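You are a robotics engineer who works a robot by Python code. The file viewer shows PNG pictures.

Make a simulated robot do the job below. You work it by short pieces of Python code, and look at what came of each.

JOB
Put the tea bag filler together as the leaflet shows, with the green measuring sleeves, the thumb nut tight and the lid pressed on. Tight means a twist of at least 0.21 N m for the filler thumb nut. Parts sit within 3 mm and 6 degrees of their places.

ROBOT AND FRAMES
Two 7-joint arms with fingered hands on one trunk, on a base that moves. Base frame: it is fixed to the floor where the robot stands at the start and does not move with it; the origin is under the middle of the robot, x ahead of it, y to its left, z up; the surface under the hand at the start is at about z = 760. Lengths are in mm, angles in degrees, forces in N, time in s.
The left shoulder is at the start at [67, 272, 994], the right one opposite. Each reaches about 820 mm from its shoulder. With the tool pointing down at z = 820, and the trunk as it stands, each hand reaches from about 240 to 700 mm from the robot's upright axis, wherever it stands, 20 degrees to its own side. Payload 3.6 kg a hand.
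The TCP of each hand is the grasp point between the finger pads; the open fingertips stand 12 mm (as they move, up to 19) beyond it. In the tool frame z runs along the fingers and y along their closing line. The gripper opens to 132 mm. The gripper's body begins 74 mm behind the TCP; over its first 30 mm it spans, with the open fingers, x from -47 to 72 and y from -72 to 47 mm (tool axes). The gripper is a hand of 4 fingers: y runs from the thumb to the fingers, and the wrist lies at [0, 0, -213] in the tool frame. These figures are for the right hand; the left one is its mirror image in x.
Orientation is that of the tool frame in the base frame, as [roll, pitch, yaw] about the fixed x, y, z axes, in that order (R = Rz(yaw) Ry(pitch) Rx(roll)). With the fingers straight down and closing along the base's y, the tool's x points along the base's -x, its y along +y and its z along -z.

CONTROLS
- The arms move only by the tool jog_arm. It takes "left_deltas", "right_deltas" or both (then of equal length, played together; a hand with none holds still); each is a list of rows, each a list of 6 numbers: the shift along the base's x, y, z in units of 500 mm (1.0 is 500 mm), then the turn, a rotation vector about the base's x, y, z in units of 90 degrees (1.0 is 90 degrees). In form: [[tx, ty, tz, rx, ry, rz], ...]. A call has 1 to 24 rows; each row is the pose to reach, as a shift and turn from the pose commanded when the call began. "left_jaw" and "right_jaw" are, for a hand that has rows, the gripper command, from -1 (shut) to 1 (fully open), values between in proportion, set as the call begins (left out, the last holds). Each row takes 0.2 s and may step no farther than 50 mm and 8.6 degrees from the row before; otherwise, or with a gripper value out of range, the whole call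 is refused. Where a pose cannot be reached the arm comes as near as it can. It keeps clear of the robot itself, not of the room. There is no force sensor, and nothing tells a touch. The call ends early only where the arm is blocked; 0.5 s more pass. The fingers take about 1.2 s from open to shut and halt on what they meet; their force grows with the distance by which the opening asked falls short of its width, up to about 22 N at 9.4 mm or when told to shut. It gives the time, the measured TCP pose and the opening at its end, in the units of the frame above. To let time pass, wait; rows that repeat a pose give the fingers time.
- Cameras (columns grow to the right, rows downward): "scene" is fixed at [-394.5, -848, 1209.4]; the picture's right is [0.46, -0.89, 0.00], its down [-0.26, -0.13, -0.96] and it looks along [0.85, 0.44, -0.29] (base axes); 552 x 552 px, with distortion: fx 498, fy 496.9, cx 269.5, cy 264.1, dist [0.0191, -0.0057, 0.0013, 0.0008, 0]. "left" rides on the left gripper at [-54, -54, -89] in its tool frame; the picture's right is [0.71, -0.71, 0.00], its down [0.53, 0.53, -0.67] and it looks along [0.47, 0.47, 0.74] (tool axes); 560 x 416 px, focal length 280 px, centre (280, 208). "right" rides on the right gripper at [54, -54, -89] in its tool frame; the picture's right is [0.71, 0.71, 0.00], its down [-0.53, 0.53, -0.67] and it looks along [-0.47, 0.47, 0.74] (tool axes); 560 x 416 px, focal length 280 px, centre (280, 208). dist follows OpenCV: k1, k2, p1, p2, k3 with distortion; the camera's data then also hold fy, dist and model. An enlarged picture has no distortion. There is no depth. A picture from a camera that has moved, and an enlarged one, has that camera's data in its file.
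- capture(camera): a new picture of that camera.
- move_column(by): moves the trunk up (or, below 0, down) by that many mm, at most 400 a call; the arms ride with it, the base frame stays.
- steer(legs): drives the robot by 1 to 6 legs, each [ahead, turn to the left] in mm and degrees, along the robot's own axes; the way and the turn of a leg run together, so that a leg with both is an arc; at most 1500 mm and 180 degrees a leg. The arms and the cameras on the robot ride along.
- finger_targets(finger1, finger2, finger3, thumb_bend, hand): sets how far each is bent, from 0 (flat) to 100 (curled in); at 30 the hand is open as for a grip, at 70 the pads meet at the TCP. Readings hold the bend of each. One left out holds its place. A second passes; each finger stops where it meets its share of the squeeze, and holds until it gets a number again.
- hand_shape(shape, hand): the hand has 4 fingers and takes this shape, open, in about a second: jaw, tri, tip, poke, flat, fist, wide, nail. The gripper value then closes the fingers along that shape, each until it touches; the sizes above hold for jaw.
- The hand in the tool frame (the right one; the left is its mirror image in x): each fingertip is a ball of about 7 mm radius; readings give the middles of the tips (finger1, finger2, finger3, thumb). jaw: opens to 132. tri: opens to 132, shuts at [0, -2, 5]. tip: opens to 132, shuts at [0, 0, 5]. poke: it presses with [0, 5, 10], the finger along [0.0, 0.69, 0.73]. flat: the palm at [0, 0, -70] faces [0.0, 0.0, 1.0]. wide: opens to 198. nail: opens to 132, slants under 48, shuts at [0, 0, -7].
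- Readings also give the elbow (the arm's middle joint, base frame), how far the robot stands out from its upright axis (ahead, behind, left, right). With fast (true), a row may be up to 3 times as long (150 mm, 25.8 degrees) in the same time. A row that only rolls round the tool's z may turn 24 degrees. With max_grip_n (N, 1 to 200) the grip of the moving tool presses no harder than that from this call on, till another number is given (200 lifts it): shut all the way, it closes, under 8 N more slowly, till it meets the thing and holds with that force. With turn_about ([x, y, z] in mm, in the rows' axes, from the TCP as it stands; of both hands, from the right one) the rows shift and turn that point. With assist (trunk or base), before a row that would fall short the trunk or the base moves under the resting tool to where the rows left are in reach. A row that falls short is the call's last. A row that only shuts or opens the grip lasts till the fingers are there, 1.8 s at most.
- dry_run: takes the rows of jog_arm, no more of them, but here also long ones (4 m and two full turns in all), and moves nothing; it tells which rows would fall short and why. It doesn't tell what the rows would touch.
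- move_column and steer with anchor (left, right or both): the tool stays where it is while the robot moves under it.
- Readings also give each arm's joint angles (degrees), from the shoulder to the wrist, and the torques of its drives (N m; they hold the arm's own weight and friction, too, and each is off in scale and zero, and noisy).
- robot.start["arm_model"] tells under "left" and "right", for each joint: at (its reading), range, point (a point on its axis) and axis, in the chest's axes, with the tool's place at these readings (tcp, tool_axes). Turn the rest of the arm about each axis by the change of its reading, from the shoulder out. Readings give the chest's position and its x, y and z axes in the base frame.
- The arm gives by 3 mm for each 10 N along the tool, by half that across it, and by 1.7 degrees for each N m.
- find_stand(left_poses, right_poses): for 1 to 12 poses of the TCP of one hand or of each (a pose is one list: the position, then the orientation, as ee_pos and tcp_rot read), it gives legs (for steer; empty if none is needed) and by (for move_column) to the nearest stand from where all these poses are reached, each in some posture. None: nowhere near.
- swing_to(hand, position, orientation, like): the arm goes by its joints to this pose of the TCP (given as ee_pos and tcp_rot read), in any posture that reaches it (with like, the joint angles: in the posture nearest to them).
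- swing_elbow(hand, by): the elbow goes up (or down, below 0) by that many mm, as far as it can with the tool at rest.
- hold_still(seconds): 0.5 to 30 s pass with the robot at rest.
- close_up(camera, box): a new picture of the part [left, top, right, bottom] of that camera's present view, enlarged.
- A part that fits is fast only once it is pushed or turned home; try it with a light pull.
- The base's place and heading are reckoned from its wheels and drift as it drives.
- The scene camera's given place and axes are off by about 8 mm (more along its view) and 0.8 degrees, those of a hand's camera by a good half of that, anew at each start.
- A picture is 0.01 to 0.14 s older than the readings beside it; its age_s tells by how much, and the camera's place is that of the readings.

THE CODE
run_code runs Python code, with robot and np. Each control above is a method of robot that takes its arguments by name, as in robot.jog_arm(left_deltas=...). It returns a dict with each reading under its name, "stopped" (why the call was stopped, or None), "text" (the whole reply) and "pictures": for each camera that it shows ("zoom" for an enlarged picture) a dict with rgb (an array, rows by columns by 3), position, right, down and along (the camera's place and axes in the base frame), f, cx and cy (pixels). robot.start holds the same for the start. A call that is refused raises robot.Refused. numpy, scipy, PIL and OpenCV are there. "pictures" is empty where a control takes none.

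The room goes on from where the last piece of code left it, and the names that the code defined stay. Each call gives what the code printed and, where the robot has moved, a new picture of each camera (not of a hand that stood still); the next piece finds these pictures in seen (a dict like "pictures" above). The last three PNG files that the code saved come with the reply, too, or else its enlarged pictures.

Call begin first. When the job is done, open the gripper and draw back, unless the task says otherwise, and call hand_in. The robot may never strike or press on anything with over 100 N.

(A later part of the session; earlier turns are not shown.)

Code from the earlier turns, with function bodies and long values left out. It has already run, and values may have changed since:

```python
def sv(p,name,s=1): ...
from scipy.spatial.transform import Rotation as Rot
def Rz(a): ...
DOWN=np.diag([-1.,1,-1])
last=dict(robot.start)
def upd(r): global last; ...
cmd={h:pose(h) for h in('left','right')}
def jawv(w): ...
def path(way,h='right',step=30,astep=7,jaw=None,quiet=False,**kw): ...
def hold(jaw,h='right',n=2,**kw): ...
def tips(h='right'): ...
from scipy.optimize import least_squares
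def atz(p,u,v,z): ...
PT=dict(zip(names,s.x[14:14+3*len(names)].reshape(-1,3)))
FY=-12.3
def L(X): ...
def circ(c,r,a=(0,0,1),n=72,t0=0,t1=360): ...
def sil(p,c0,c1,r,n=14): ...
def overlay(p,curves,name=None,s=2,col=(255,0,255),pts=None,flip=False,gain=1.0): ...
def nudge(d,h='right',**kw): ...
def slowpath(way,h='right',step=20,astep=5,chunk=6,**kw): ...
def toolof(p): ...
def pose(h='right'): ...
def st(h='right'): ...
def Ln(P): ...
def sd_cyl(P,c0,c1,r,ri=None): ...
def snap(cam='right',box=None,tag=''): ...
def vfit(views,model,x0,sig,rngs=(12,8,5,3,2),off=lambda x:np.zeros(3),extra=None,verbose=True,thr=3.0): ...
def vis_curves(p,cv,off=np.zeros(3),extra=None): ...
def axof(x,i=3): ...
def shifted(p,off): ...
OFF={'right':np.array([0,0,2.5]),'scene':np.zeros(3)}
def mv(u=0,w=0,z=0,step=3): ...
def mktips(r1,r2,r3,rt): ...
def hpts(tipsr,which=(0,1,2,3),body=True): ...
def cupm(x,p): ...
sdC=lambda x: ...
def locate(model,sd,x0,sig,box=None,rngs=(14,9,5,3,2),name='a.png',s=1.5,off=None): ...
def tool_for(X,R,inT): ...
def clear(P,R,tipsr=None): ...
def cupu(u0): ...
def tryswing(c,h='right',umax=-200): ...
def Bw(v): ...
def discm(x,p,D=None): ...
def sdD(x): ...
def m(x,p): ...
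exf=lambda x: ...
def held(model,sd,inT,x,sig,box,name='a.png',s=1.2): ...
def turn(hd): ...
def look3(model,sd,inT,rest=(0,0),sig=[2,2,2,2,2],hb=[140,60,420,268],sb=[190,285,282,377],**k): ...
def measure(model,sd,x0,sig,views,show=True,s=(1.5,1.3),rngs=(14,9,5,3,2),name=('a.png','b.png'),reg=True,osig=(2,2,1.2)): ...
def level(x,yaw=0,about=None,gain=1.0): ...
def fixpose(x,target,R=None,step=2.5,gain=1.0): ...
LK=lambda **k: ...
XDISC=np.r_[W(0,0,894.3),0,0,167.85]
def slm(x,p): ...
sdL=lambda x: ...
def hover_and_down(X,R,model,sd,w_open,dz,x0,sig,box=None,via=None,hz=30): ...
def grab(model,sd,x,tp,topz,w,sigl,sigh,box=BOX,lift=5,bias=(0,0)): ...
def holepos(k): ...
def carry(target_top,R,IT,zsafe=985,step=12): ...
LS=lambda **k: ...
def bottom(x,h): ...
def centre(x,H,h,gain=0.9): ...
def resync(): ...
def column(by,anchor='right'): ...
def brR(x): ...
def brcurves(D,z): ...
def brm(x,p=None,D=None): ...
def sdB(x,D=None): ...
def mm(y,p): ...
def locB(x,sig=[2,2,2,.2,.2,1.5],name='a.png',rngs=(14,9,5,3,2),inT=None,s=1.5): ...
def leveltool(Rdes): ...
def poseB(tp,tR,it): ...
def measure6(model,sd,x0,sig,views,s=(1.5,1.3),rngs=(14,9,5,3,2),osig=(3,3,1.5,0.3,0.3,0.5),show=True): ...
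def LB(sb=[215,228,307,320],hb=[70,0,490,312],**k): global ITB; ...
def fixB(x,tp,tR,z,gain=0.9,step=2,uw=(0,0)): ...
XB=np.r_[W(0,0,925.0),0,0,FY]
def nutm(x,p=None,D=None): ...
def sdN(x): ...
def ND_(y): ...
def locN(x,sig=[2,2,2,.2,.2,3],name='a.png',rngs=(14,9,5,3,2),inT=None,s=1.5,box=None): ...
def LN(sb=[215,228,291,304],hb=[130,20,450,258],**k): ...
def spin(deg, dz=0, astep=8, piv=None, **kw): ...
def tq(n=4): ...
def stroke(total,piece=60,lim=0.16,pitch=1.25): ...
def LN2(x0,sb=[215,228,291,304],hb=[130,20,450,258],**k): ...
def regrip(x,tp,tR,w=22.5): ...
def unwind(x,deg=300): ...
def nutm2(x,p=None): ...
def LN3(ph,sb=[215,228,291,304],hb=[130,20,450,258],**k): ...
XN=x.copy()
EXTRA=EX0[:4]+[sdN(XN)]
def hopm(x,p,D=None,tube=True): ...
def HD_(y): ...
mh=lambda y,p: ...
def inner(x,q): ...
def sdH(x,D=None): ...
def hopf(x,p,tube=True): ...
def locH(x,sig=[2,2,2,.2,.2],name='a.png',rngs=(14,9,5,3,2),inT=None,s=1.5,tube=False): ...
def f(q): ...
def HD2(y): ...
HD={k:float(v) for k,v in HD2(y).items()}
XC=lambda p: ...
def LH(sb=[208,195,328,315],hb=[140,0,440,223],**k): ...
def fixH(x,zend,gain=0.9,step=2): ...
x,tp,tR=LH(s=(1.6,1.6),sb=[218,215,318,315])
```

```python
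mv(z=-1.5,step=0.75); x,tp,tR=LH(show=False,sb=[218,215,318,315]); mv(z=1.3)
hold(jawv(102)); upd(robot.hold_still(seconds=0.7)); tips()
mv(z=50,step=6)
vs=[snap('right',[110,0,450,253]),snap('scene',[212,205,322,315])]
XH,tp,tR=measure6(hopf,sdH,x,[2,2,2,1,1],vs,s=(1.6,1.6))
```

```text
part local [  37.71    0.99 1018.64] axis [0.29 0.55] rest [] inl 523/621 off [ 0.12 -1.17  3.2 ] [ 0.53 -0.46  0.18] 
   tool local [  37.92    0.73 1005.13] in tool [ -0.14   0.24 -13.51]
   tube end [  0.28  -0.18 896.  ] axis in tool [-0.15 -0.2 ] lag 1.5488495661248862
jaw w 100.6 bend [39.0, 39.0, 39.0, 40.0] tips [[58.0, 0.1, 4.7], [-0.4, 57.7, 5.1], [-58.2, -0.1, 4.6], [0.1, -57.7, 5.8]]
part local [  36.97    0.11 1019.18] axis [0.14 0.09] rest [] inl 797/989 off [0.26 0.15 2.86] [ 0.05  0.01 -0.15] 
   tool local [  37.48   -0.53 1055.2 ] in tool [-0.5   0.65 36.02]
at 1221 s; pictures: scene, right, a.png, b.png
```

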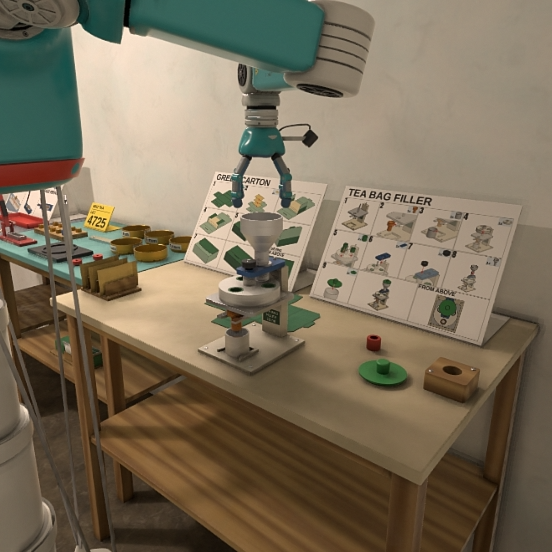

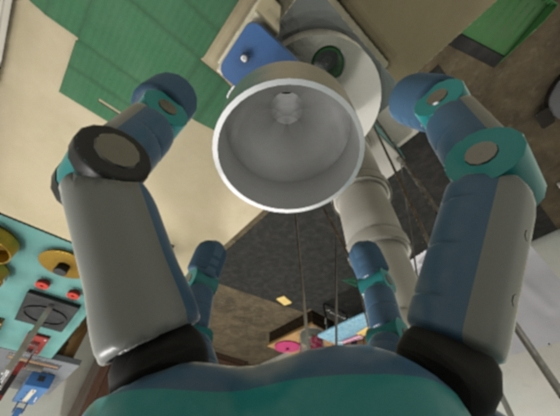

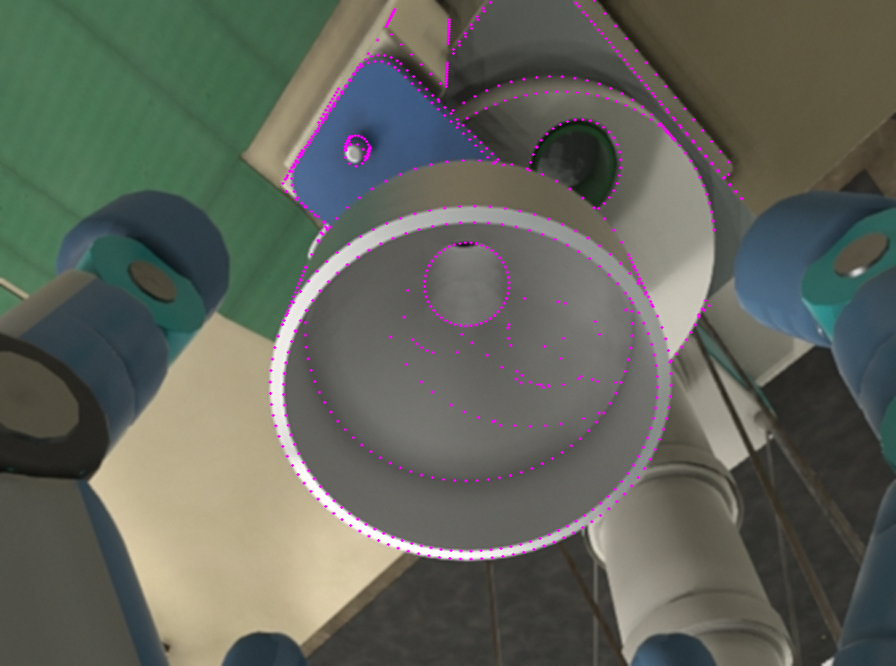

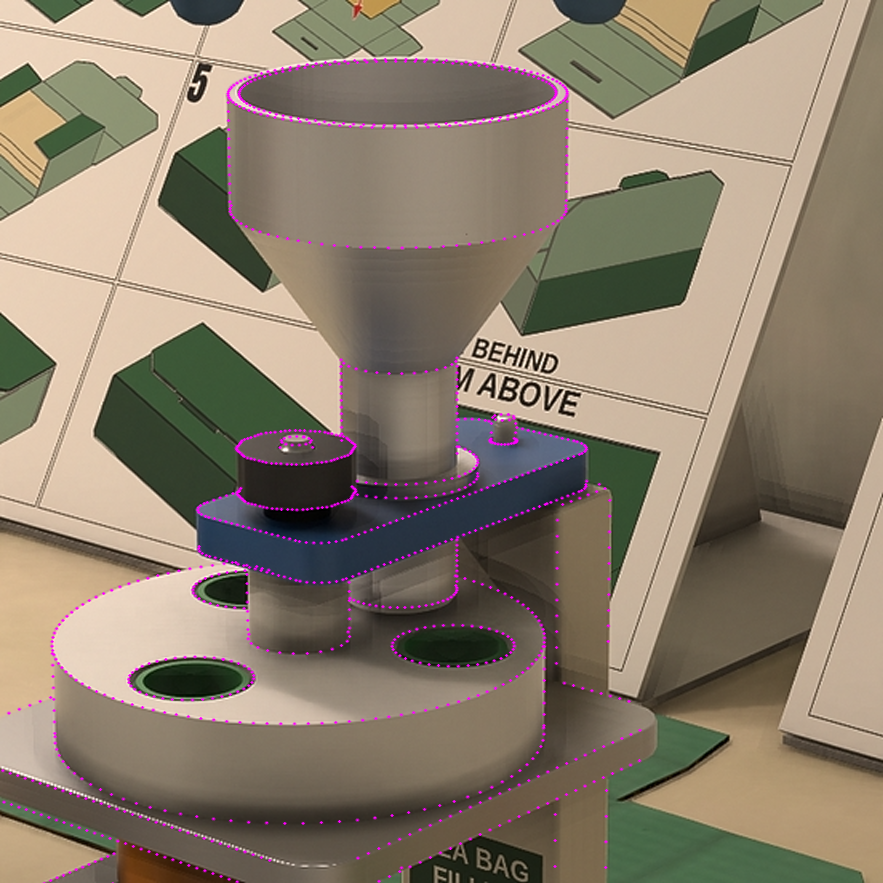

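```python
Rl=Rz(73)@DOWN; K0=PT['knob'].copy()
slowpath([(np.r_[cmd['right'][0][:2],1080],Rl),(np.r_[K0[:2],1075],Rl)],step=12)
column(-80,anchor=None)
slowpath([(K0+[0,0,45],Rl)],step=12,jaw=jawv(44)); leveltool(Rl); st(); print(last['right_elbow'])
zl=snap('right',[170,40,410,218]); sv(zl,'a.png',1.6)
sl=snap('scene',[348,335,418,405]); sv(sl,'b.png',1.6)
```

```text
right t 1227.5 world [ 391.79 -666.24 1078.9 ] local [  72.29 -246.86 1078.9 ] rpy [ 179.7    -0.2  -106.87] w 100.6 q [57.6, 68.8, -57.8, 81.8, -94.4, 85.8, 28.7] stop None
column None [-4.5, -136.8, 1257.0]
right t 1233.7 world [ 393.89 -668.34  834.2 ] local [  74.79 -248.46  834.2 ] rpy [ 179.9     0.1  -107.07] w 44.9 q [46.8, 55.2, -60.5, 65.6, -103.2, 70.3, 22.3] stop None
right t 1234.0 world [ 393.89 -668.34  834.5 ] local [  74.79 -248.46  834.5 ] rpy [-180.      0.1  -107.07] w 44.9 q [46.7, 55.3, -60.5, 65.7, -103.2, 70.3, 22.3] stop None
[118.1, -669.2, 1152.6]
at 1234 s; pictures: scene, right, left, a.png, b.png
```

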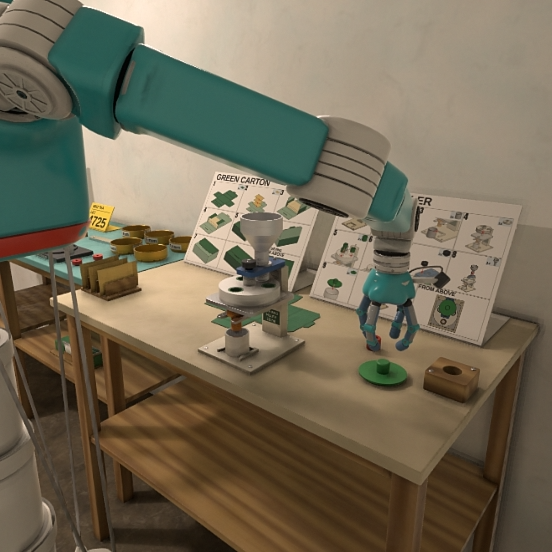

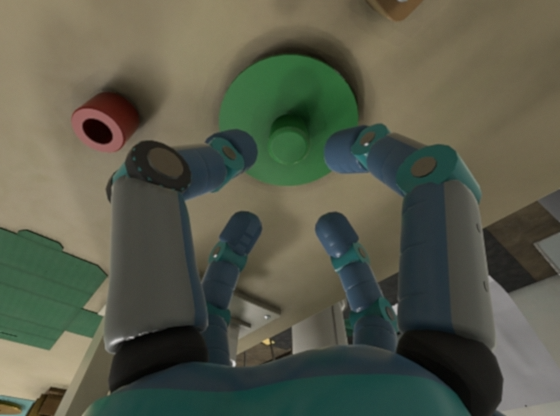

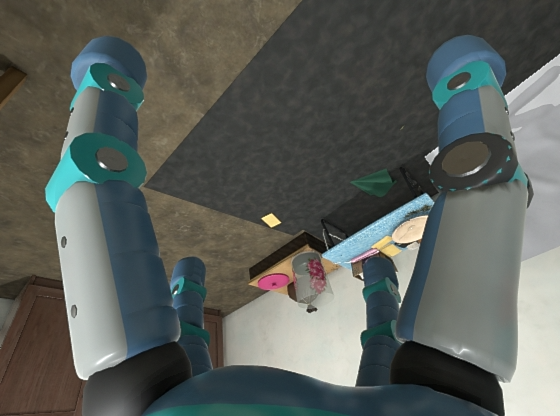

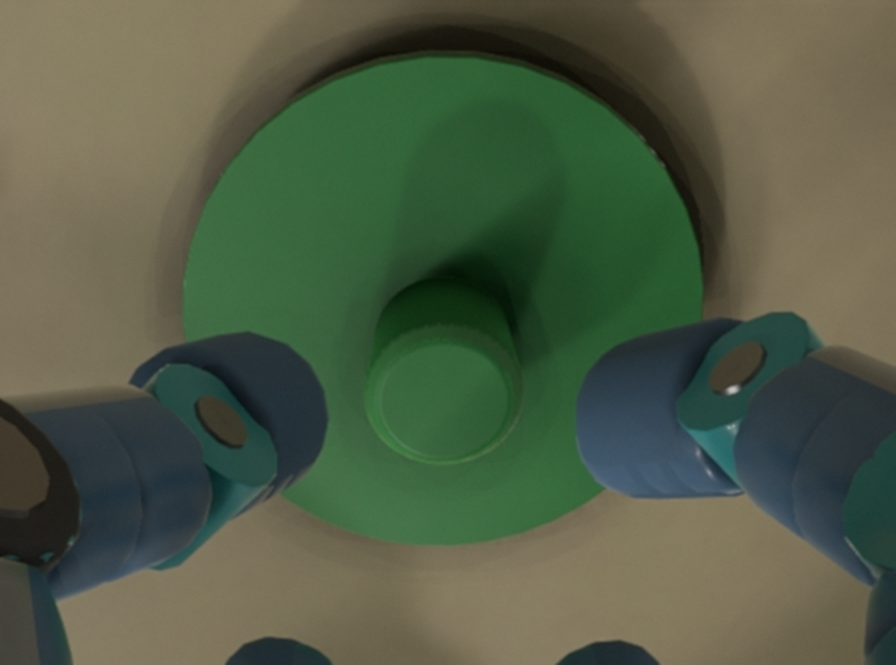

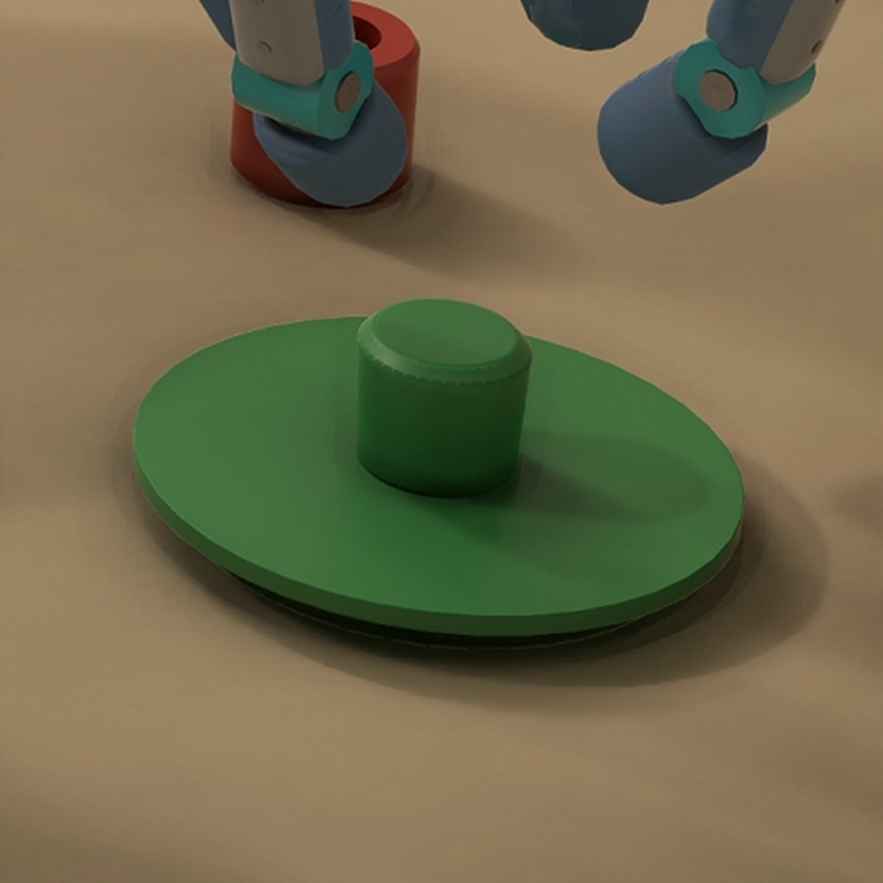

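```python
LD=dict(R=42.,t=3.,rp=36.7,hp=9.3,rk=12.,hk=19.5,ch=2.)
def lidm(x,p,D=None):
    D=D or LD; c=np.array(x[:3]); a=axof(x); z=lambda h:c+h*a
    return [circ(c,D['R'],a,n=110),circ(z(-D['t']),D['R'],a,n=80),circ(z(-D['hp']),D['rp'],a,n=70),circ(c,D['rk'],a,n=36),circ(z(D['hk']-D['ch']),D['rk'],a,n=40),circ(z(D['hk']),D['rk']-D['ch'],a,n=30)]+sil(p,z(2),z(D['hk']-4),D['rk'],10)
def sdLid(x,D=None):
    D=D or LD; c=np.array(x[:3]); a=axof(x); z=lambda h:c+h*a
    return lambda P:np.minimum.reduce([sd_cyl(P,c,z(-D['t']),D['R']),sd_cyl(P,c,z(-D['hp']),D['rp']),sd_cyl(P,c,z(D['hk']-D['ch']),D['rk']),sd_cyl(P,c,z(D['hk']),D['rk']-D['ch'])])
zs=shifted(zl,OFF['right']); ss=shifted(sl,OFF['scene']); ss['tcpR']=toolof(zs)
Q=np.array([atz(zs,u/1.6,v/1.6,768) for u,v in [(183,295),(703,285),(445,56),(445,545)]]); s1=least_squares(lambda c:np.hypot(Q[:,0]-c[0],Q[:,1]-c[1])-c[2],[400,-680,40]).x
Q=np.array([atz(ss,u/1.6,v/1.6,768) for u,v in [(135,440),(743,495),(360,317),(480,614)]]); s2=least_squares(lambda c:np.hypot(Q[:,0]-c[0],Q[:,1]-c[1])-c[2],[400,-680,40]).x
print(s1,s2)
lk=['R','t','hp','rk','hk','ch']
def LD_(y): D=dict(LD); D.update(zip(lk,y[8:])); return D
ml=lambda y,p:[c+(y[5:8] if p['cam']=='scene' else 0) for c in lidm(y[:5],p,LD_(y))]
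y=np.r_[s1[:2],768,0,0,s2[:2]-s1[:2],0,[LD[k] for k in lk]]
y=vfit([zs,ss],ml,y,[3,3,2,.2,.2,2,2,2]+[2]*6,rngs=(7,5,3,2),off=lambda y:np.zeros(3),extra=lambda y:[sdLid(y[:5],LD_(y))],thr=1.5)
overlay(zs,vis_curves(zs,ml(y,zs),extra=[sdLid(y[:5],LD_(y))]),'a.png',s=1.6); overlay(ss,vis_curves(ss,ml(y,ss),y[5:8],extra=[sdLid(y[:5],LD_(y))]),'b.png',s=1.4)
```

```text
[ 392.64 -669.96   41.22] [ 391.38 -668.36   41.5 ]
vfit [ 392.18 -669.18  766.36    0.1    -0.02   -1.22    0.66    1.78   41.67    3.1     8.36   11.44   20.06    1.99] inl 351/424 med 0.36
at 1234 s; pictures: a.png, b.png
```

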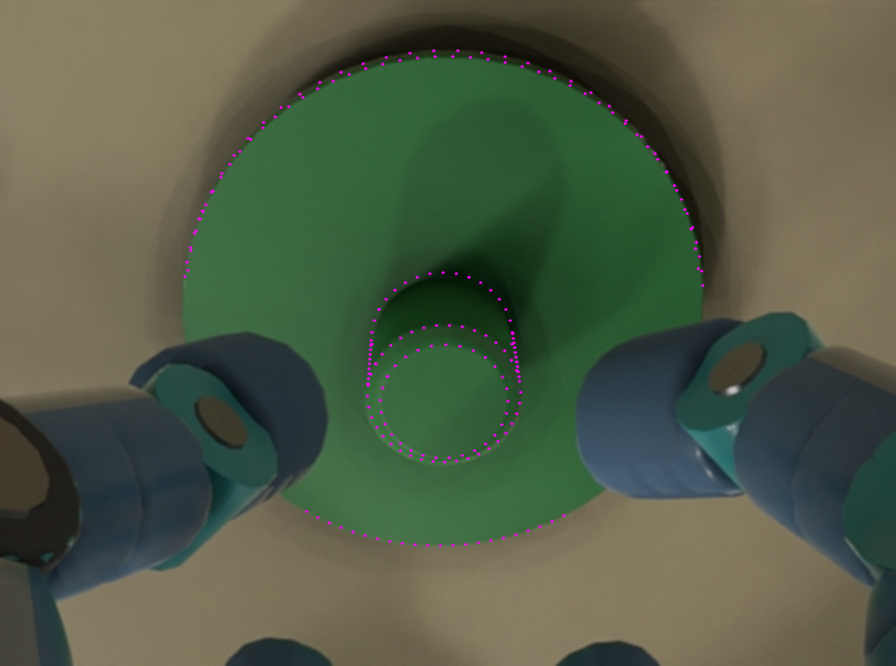

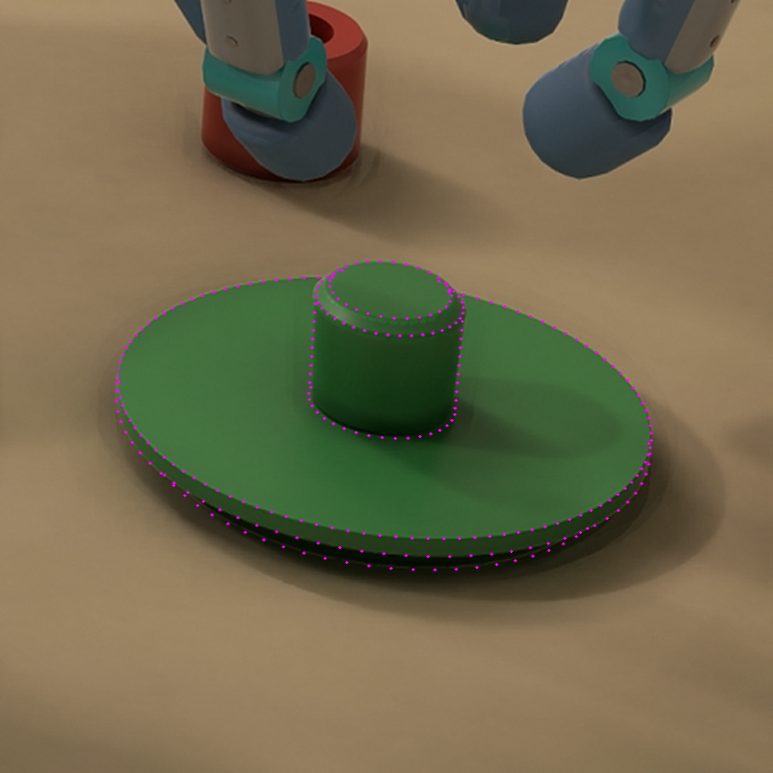

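```python
LD={k:float(v) for k,v in LD_(y).items()}; LD['rk']=11.7; xl=y[:5].copy()
LBX=[140,60,440,283]
def locL(x,sig=[2,2,2,.2,.2],name='a.png',rngs=(14,9,5,3,2),inT=None,s=1.5):
    z=snap('right',LBX); zs=shifted(z,OFF['right']); tp,tR=toolof(zs); x0=np.array(x,float) if inT is None else poseB(tp,tR,inT)[:5]
    x=vfit([zs],lidm,x0,sig,rngs=rngs,extra=lambda x:[sdLid(x)]+EXTRA,thr=1.5); Rr=brR(np.r_[x,0])
    it=(tR.T@(x[:3]-tp),tR.T@Rr)
    print('  in tool',it[0],'axis in tool',it[1][:2,2]*57.3,'axis',x[3:5])
    if name: overlay(zs,vis_curves(zs,lidm(x,zs),extra=[sdLid(x)]+EXTRA),name,s=s)
    return x,tp,it
tp=toolof(zs)[0]; b=Rl@[-0.2,0.8,0]
nudge((xl[:3]-b-tp)*[1,1,0],step=3); nudge([0,0,xl[2]+22-tp[2]],step=7)
xl,tp,it=locL(xl,name=None); nudge(xl[:3]-b+[0,0,14]-tp,step=2); xl,tp,it=locL(xl,name=None)
if np.hypot(it[0][0]+.2,it[0][1]-.8)>0.9 or abs(it[0][2]-14)>0.9: nudge((xl[:3]-b+[0,0,14]-tp)*0.8,step=2)
hold(jawv(30)); hold(jawv(19)); upd(robot.hold_still(seconds=0.7)); tips(); xl,tp,it=locL(xl,sig=[2,2,2,2,2],inT=it,name=None)
nudge([0,0,6],step=1.5); P0,R=cmd['right'][0].copy(),cmd['right'][1]
path([(P0+[5,0,3],R),(P0+[0,5,0],R),(P0+[0,-3,8],R),(P0,R)],step=30,quiet=True); upd(robot.hold_still(seconds=4)); tips()
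xl,tp,it=locL(xl,sig=[2,2,2,2,2],inT=it); st(); sv(snap('scene',[348,330,418,400]),'b.png',1.3)
```

```text
vfit [ 392.57 -667.97  764.75    0.08    0.07] inl 124/167 med 0.49
  in tool [ 0.87  0.65 22.17] axis in tool [-0.19 -0.06] axis [0.08 0.07]
vfit [ 392.06 -668.75  767.19    0.01    0.18] inl 125/161 med 0.52
  in tool [-0.6   0.91 13.42] axis in tool [-0.32  0.11] axis [0.01 0.18]
jaw w 21.0 bend [64.0, 65.0, 65.0, 64.0] tips [[15.5, -0.1, 5.3], [0.0, 15.9, 4.1], [-15.7, 0.1, 4.8], [-0.6, -16.4, 4.9]]
vfit [ 391.93 -669.61  767.96   -0.23   -0.32] inl 111/146 med 0.52
  in tool [ 0.27  0.8  12.55] axis in tool [0.24 0.2 ] axis [-0.23 -0.32]
jaw w 21.3 bend [65.0, 65.0, 65.0, 64.0] tips [[15.7, -0.2, 3.9], [0.0, 15.9, 4.1], [-15.7, 0.1, 4.8], [-0.6, -16.4, 4.9]]
vfit [ 392.4  -668.93  773.83   -0.02   -0.12] inl 103/141 med 0.56
  in tool [ 0.44  0.51 11.95] axis in tool [-0.04 -0.01] axis [-0.02 -0.12]
right t 1246.9 world [ 392.99 -668.64  788.8 ] local [  73.97 -248.95  788.8 ] rpy [-180.      0.1  -107.07] w 21.3 q [45.3, 49.7, -61.8, 56.7, -104.1, 65.7, 18.4] stop None
at 1247 s; pictures: scene, right, a.png, b.png
```

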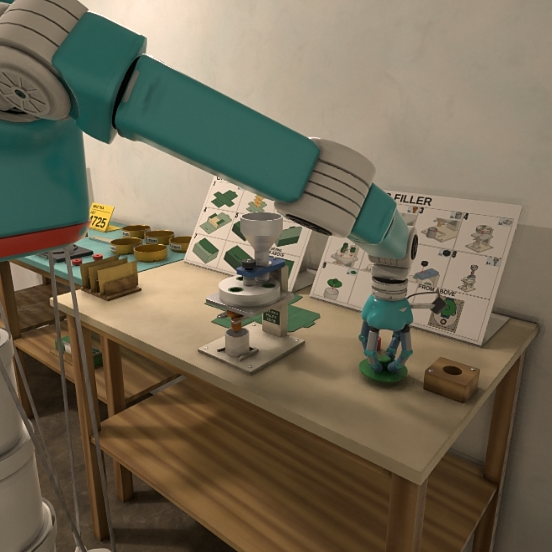

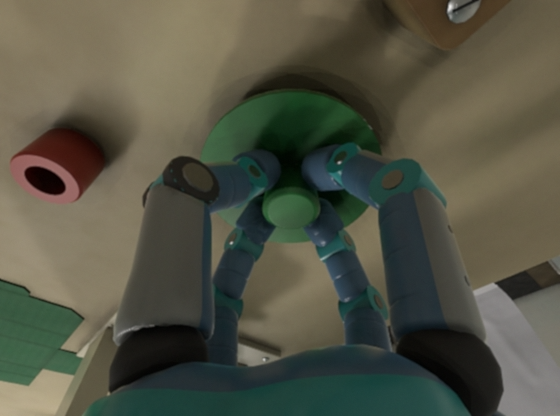

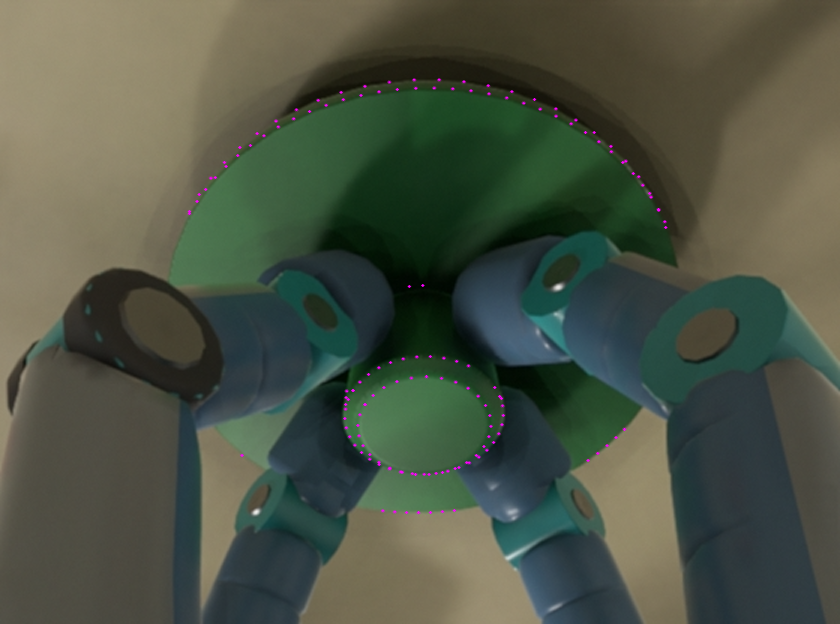

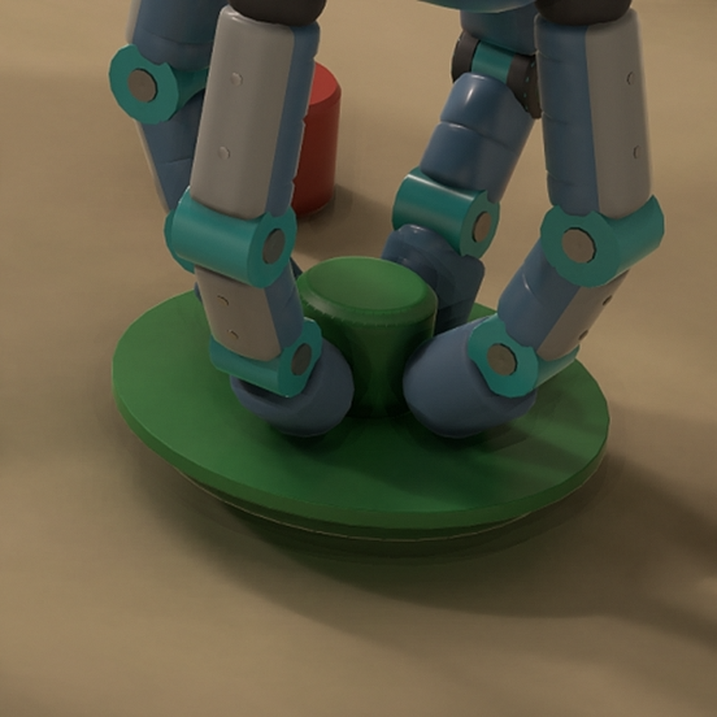

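```python
ITL=it; R=cmd['right'][1]; c=cmd['right'][0].copy()
slowpath([(np.r_[c[:2],1000],R)],step=12); column(80,anchor=None); st()
xl,tp,ITL=locL(xl,sig=[2,2,2,2,2],inT=ITL,name=None)
P=XH[:3]+[0,0,LD['hp']+9]-Rl@ITL[0]
assert pose()[0][2]>1070
slowpath([(np.r_[P[:2],1078],Rl),(P,Rl)],step=9); leveltool(Rl)
XC0=lambda p:discm(XDISC,p)+brm(XB)+nutm2(XN)
XC=lambda p:XC0(p)+hopm(XH,p)
def sdHsolid(x):
    D=HD; c=np.array(x[:3]); a=axof(x)
    def f(P):
        Q=P-c; h=-(Q@a); r=np.linalg.norm(Q+h[...,None]*a,axis=-1)
        Ro=np.interp(h,[D['hc'],D['hn'],D['h1']-.01,D['h1'],D['h2'],D['h2']+.01],[D['R'],D['rn'],D['rn'],D['rc'],D['rc'],D['rt']])
        return np.maximum.reduce([(r-Ro),-h,h-D['hb']])
    return f
EXTRA=EXTRA[:5]+[sdHsolid(XH)]
def LL(sb=[228,180,298,250],hb=[130,0,450,260],**k):
    z=snap('right',hb); tp,tR=toolof(z); x0=poseB(tp-OFF['right'],tR,ITL)[:5]
    x,tp,tR=measure6(lidm,sdLid,x0,[2,2,2,1,1],[z,snap('scene',sb)],**k)
    print('   rel hopper',Rz(-FY)@(x[:3]-XH[:3])-[0,0,LD['t']],'axis in tool',(tR.T@axof(x))[:2]*57.3,'lag',tp[2]-cmd['right'][0][2])
    return x,tp,tR
x,tp,tR=LL(s=(1.6,1.6))
```

```text
right t 1251.6 world [ 392.69 -667.54 1002.8 ] local [  73.44 -247.94 1002.8 ] rpy [-180.      0.1  -107.07] w 21.3 q [56.8, 68.8, -55.3, 82.0, -95.1, 86.9, 28.4] stop None
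column None [-6.3, -137.1, 1336.9]
right t 1253.6 world [ 393.89 -668.04 1082.8 ] local [  74.72 -248.17 1082.8 ] rpy [-180.      0.1  -107.07] w 21.3 q [56.1, 68.1, -54.3, 81.4, -95.8, 87.5, 28.1] stop None
vfit [ 393.56 -668.56 1066.79    0.28   -0.35] inl 102/140 med 0.55
  in tool [ 0.2   0.9  12.28] axis in tool [ 0.06 -0.4 ] axis [ 0.28 -0.35]
right t 1262.4 world [ 411.34 -417.93 1050.4 ] local [  38.49   -0.08 1050.4 ] rpy [ 179.9     0.1  -106.97] w 21.3 q [62.2, 44.5, -61.4, 96.8, -105.0, 91.2, 65.8] stop None
part local [  38.3    -1.12 1036.81] axis [-1.1   0.02] rest [] inl 585/745 off [-0.72 -1.32  2.52] [-0.14  0.05 -0.06] 
   tool local [  38.92   -0.81 1048.86] in tool [ 0.32  0.64 12.05]
   rel hopper [ 1.32 -1.23 14.53] axis in tool [0.27 0.88] lag 0.039306903471015175
at 1263 s; pictures: scene, right, left, a.png, b.png
```

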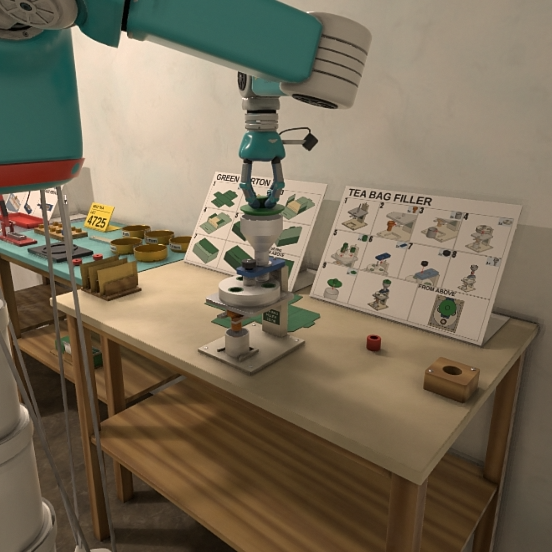

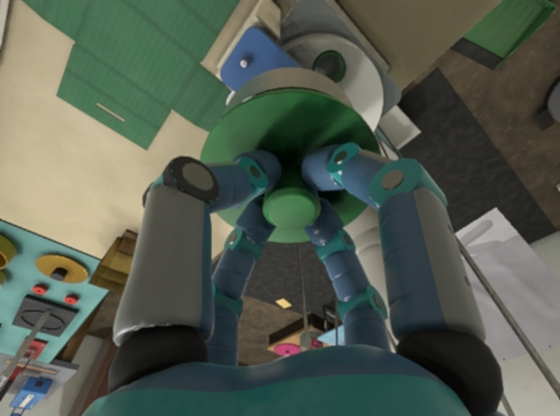

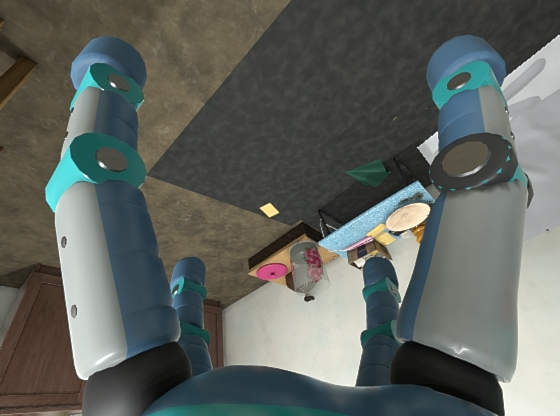

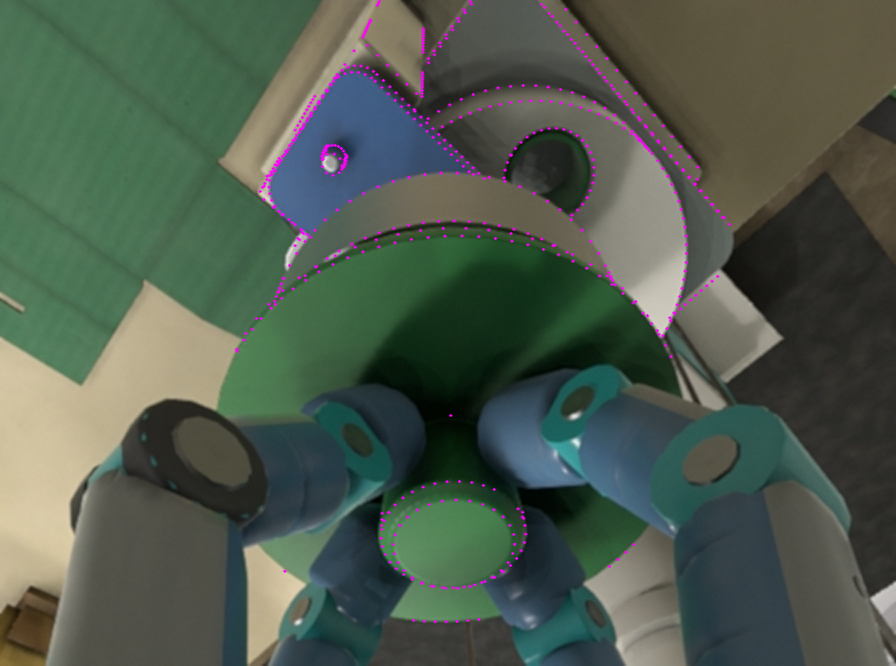

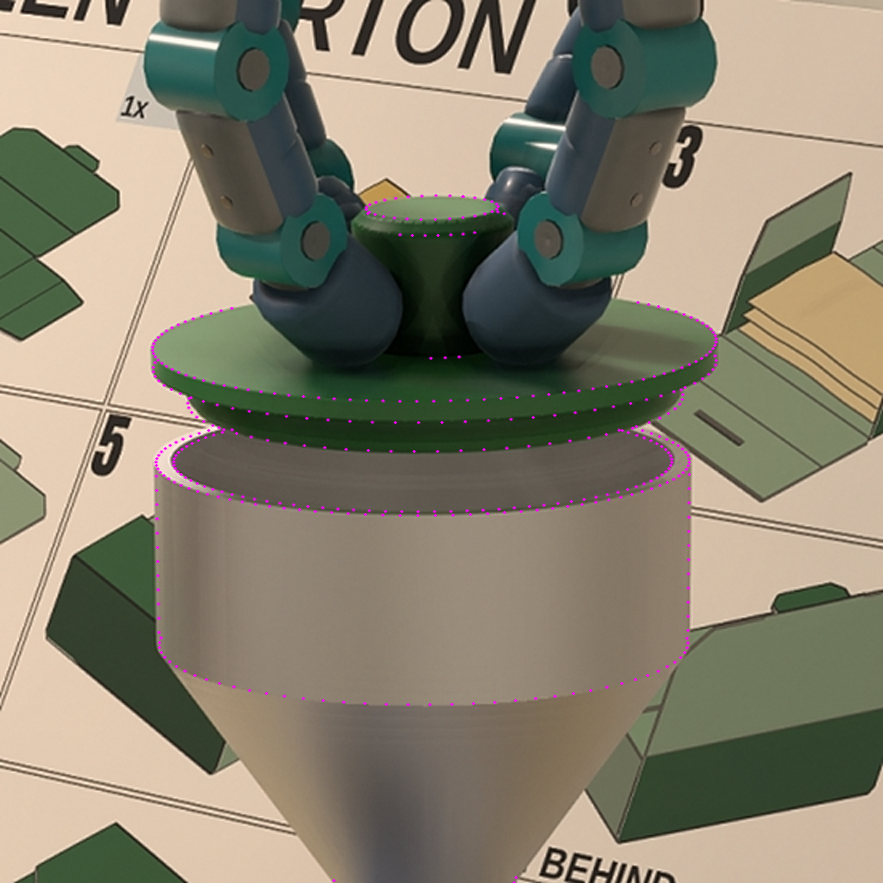

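```python
def fixL(x,tp,gap,gain=0.9,tg=0.7,step=2):
    a=axof(x); rv=np.cross(a,axof(XH))*tg; dR=Rot.from_rotvec(rv).as_matrix()
    newo=tp+dR@(x[:3]-tp); d=XH[:3]+[0,0,LD['t']+gap]-newo; d[:2]*=gain
    P,R=cmd['right']; path([(P+d,dR@R)],step=step,quiet=True)
fixL(x,tp,7.5); x,tp,tR=LL(s=(1.6,1.6))
```

```text
part local [  36.84   -0.22 1029.58] axis [0.4  0.23] rest [] inl 583/737 off [-0.25  0.65  2.3 ] [-0.13 -0.06 -0.2 ] 
   tool local [  37.69    0.05 1041.91] in tool [ 0.29  0.7  12.34]
   rel hopper [-0.14 -0.33  7.31] axis in tool [-0.06  0.23] lag 0.13529500341292078
at 1264 s; pictures: scene, right, a.png, b.png
```

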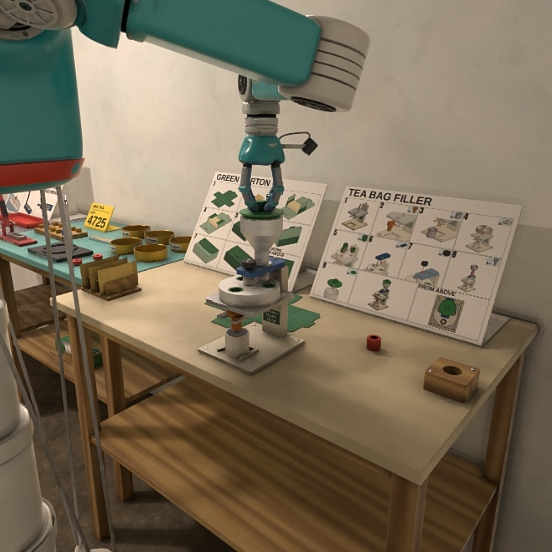

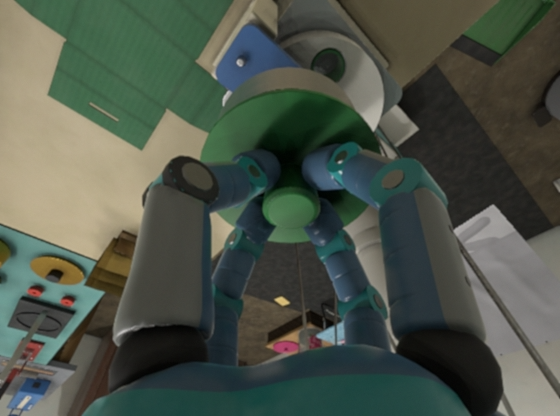

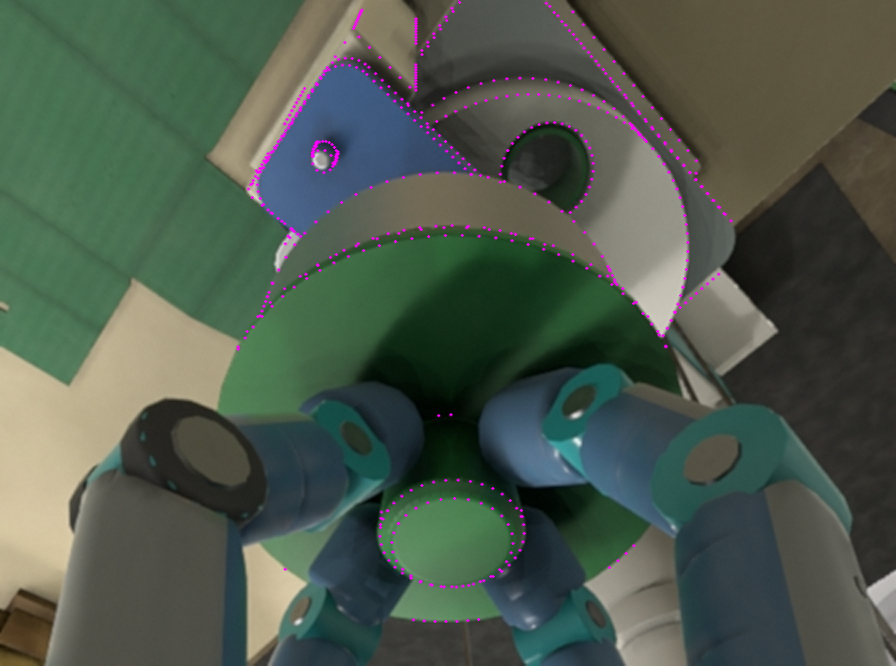

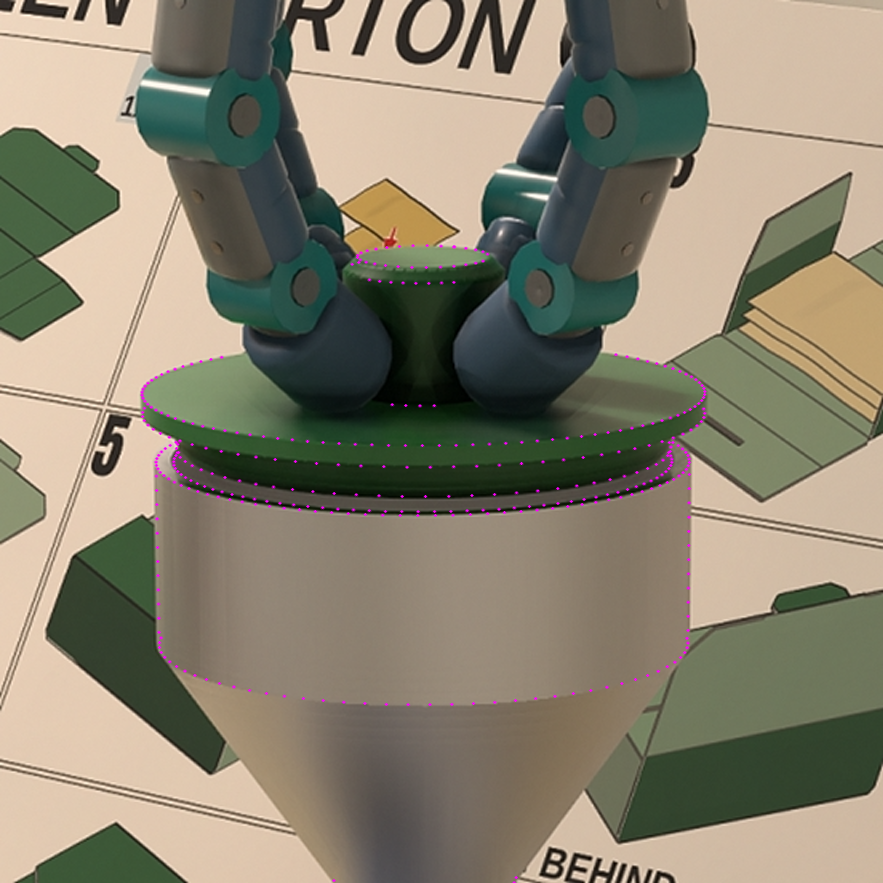

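```python
mv(w=0.25,u=0.1)
import io,contextlib
def q_(f,*a,**k):
    with contextlib.redirect_stdout(io.StringIO()): return f(*a,**k)
def lidstate(**k):
    global ITL
    x,tp,tR=q_(LL,**k); ITL=(tR.T@(x[:3]-tp),tR.T@brR(np.r_[x,0]))
    rel_=Rz(-FY)@(x[:3]-XH[:3])-[0,0,LD['t']]; lag=tp[2]-cmd['right'][0][2]
    print('rel',rel_,'axis',(Rz(-FY)@axof(x)*57.3)[:2],'in tool',ITL[0],'lag %.1f'%lag,'T',last['right_joint torques'][:4]); return x,tp,rel_,lag
for k in range(8):
    mv(z=-1.5,step=0.75); x,tp,rel_,lag=lidstate(show=False)
    if lag>4 or rel_[2]<0.3: break
x,tp,rel_,lag=lidstate(s=(1.6,1.6))
```

```text
rel [0.59 0.48 5.48] axis [0.5  0.62] in tool [ 0.24  0.66 12.54] lag 0.0 T [13.33, 4.71, 5.39, 1.66]
rel [0.2  0.68 5.09] axis [1.12 0.32] in tool [ 0.19  0.69 12.2 ] lag 0.8 T [13.15, 4.39, 5.26, 1.7]
rel [-0.03  0.48  3.49] axis [1.12 0.33] in tool [ 0.22  0.82 12.31] lag 0.8 T [13.13, 4.65, 5.37, 1.24]
rel [-0.35  0.56  1.22] axis [ 0.47 -0.07] in tool [ 0.29  0.8  12.51] lag 0.2 T [13.26, 4.6, 5.6, 1.41]
rel [-0.18  0.39  0.19] axis [-0.07 -0.13] in tool [ 0.22  0.71 12.22] lag 0.4 T [12.83, 5.15, 4.86, 1.67]
rel [-0.18  0.39  0.2 ] axis [-0.08 -0.14] in tool [ 0.22  0.72 12.23] lag 0.4 T [12.83, 5.15, 4.86, 1.67]
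at 1269 s; pictures: scene, right, a.png, b.png
```

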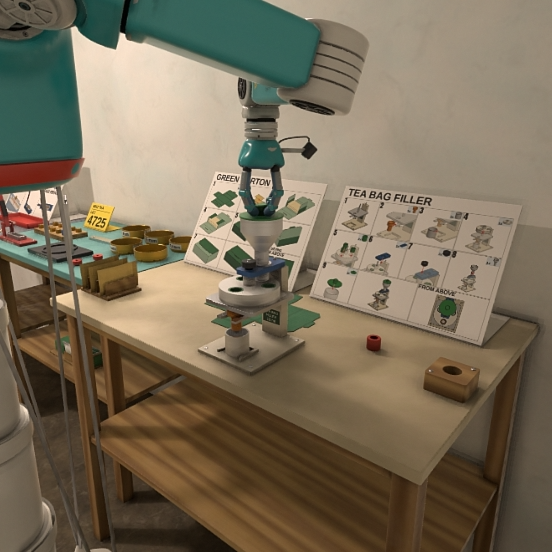

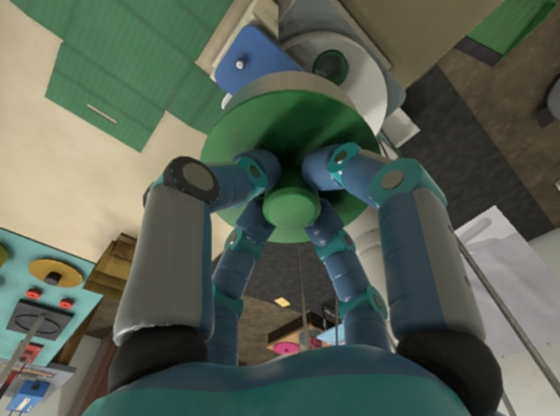

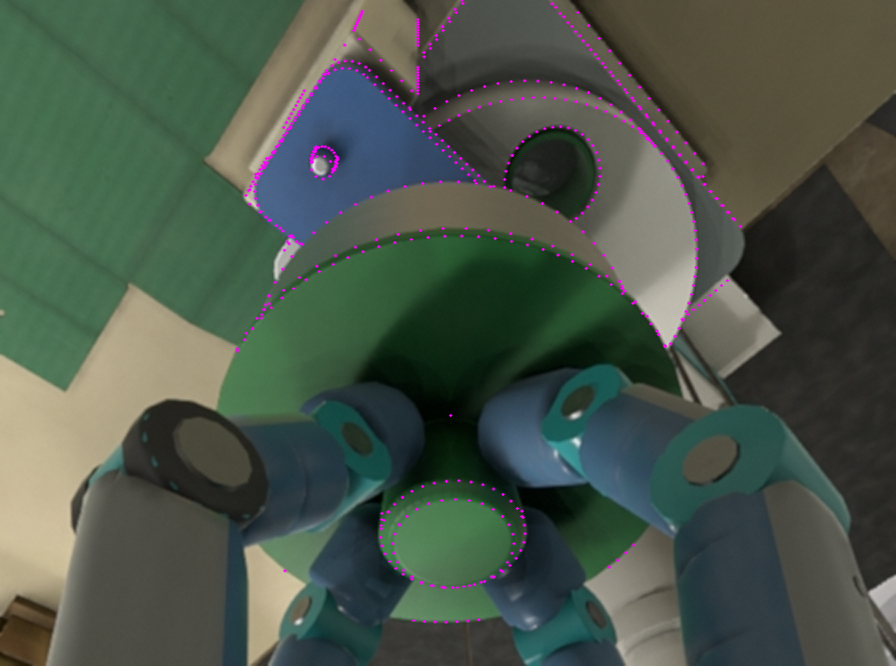

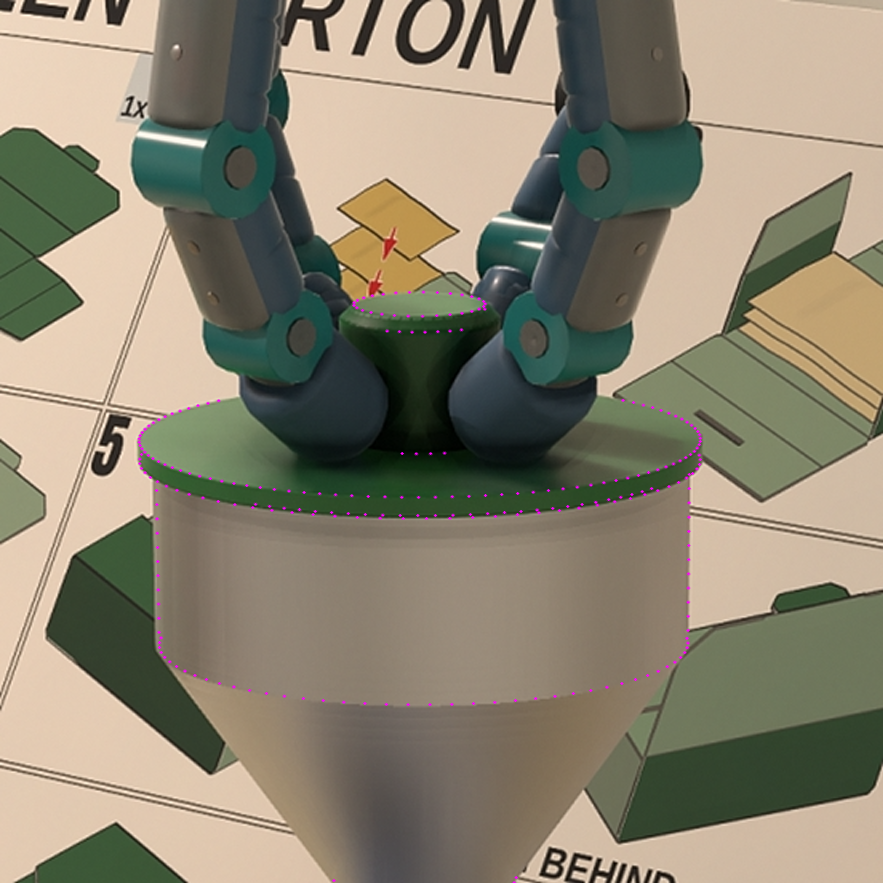

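```python
Pseat=cmd['right'][0].copy()
for k in range(9):
    mv(z=-2,step=1); x,tp,rel_,lag=lidstate(show=False)
    if lag>8.8 or np.hypot(*rel_[:2])>2 or last['stopped']: break
upd(robot.hold_still(seconds=1.5)); tips()
x,tp,rel_,lag=lidstate(s=(1.6,1.6))
```

```text
rel [-0.    0.42  0.18] axis [ 0.02 -0.17] in tool [ 0.16  0.87 11.96] lag 2.1 T [11.88, 5.35, 4.6, 0.85]
rel [-0.08  0.49  0.23] axis [ 0.04 -0.03] in tool [ 0.23  0.95 11.86] lag 4.1 T [10.5, 4.02, 3.51, 0.81]
rel [-0.    0.35  0.17] axis [ 0.03 -0.13] in tool [ 0.26  1.   11.56] lag 5.7 T [9.01, 4.45, 2.41, 0.67]
rel [0.24 0.45 0.26] axis [ 0.19 -0.02] in tool [ 0.23  0.98 11.22] lag 7.5 T [8.73, 4.0, 1.73, 0.67]
rel [0.07 0.43 0.3 ] axis [0.2  0.05] in tool [ 0.29  1.11 11.2 ] lag 9.5 T [6.39, 2.97, 0.71, 0.42]
jaw w 22.4 bend [65.0, 65.0, 66.0, 64.0] tips [[15.8, -0.8, 3.8], [0.2, 15.6, 4.0], [-15.3, -0.2, 3.9], [0.5, -15.7, 4.9]]
rel [0.12 0.54 0.22] axis [0.1  0.01] in tool [ 0.23  1.06 11.23] lag 9.5 T [6.81, 2.84, 0.77, 0.42]
at 1274 s; pictures: scene, a.png, b.png
```

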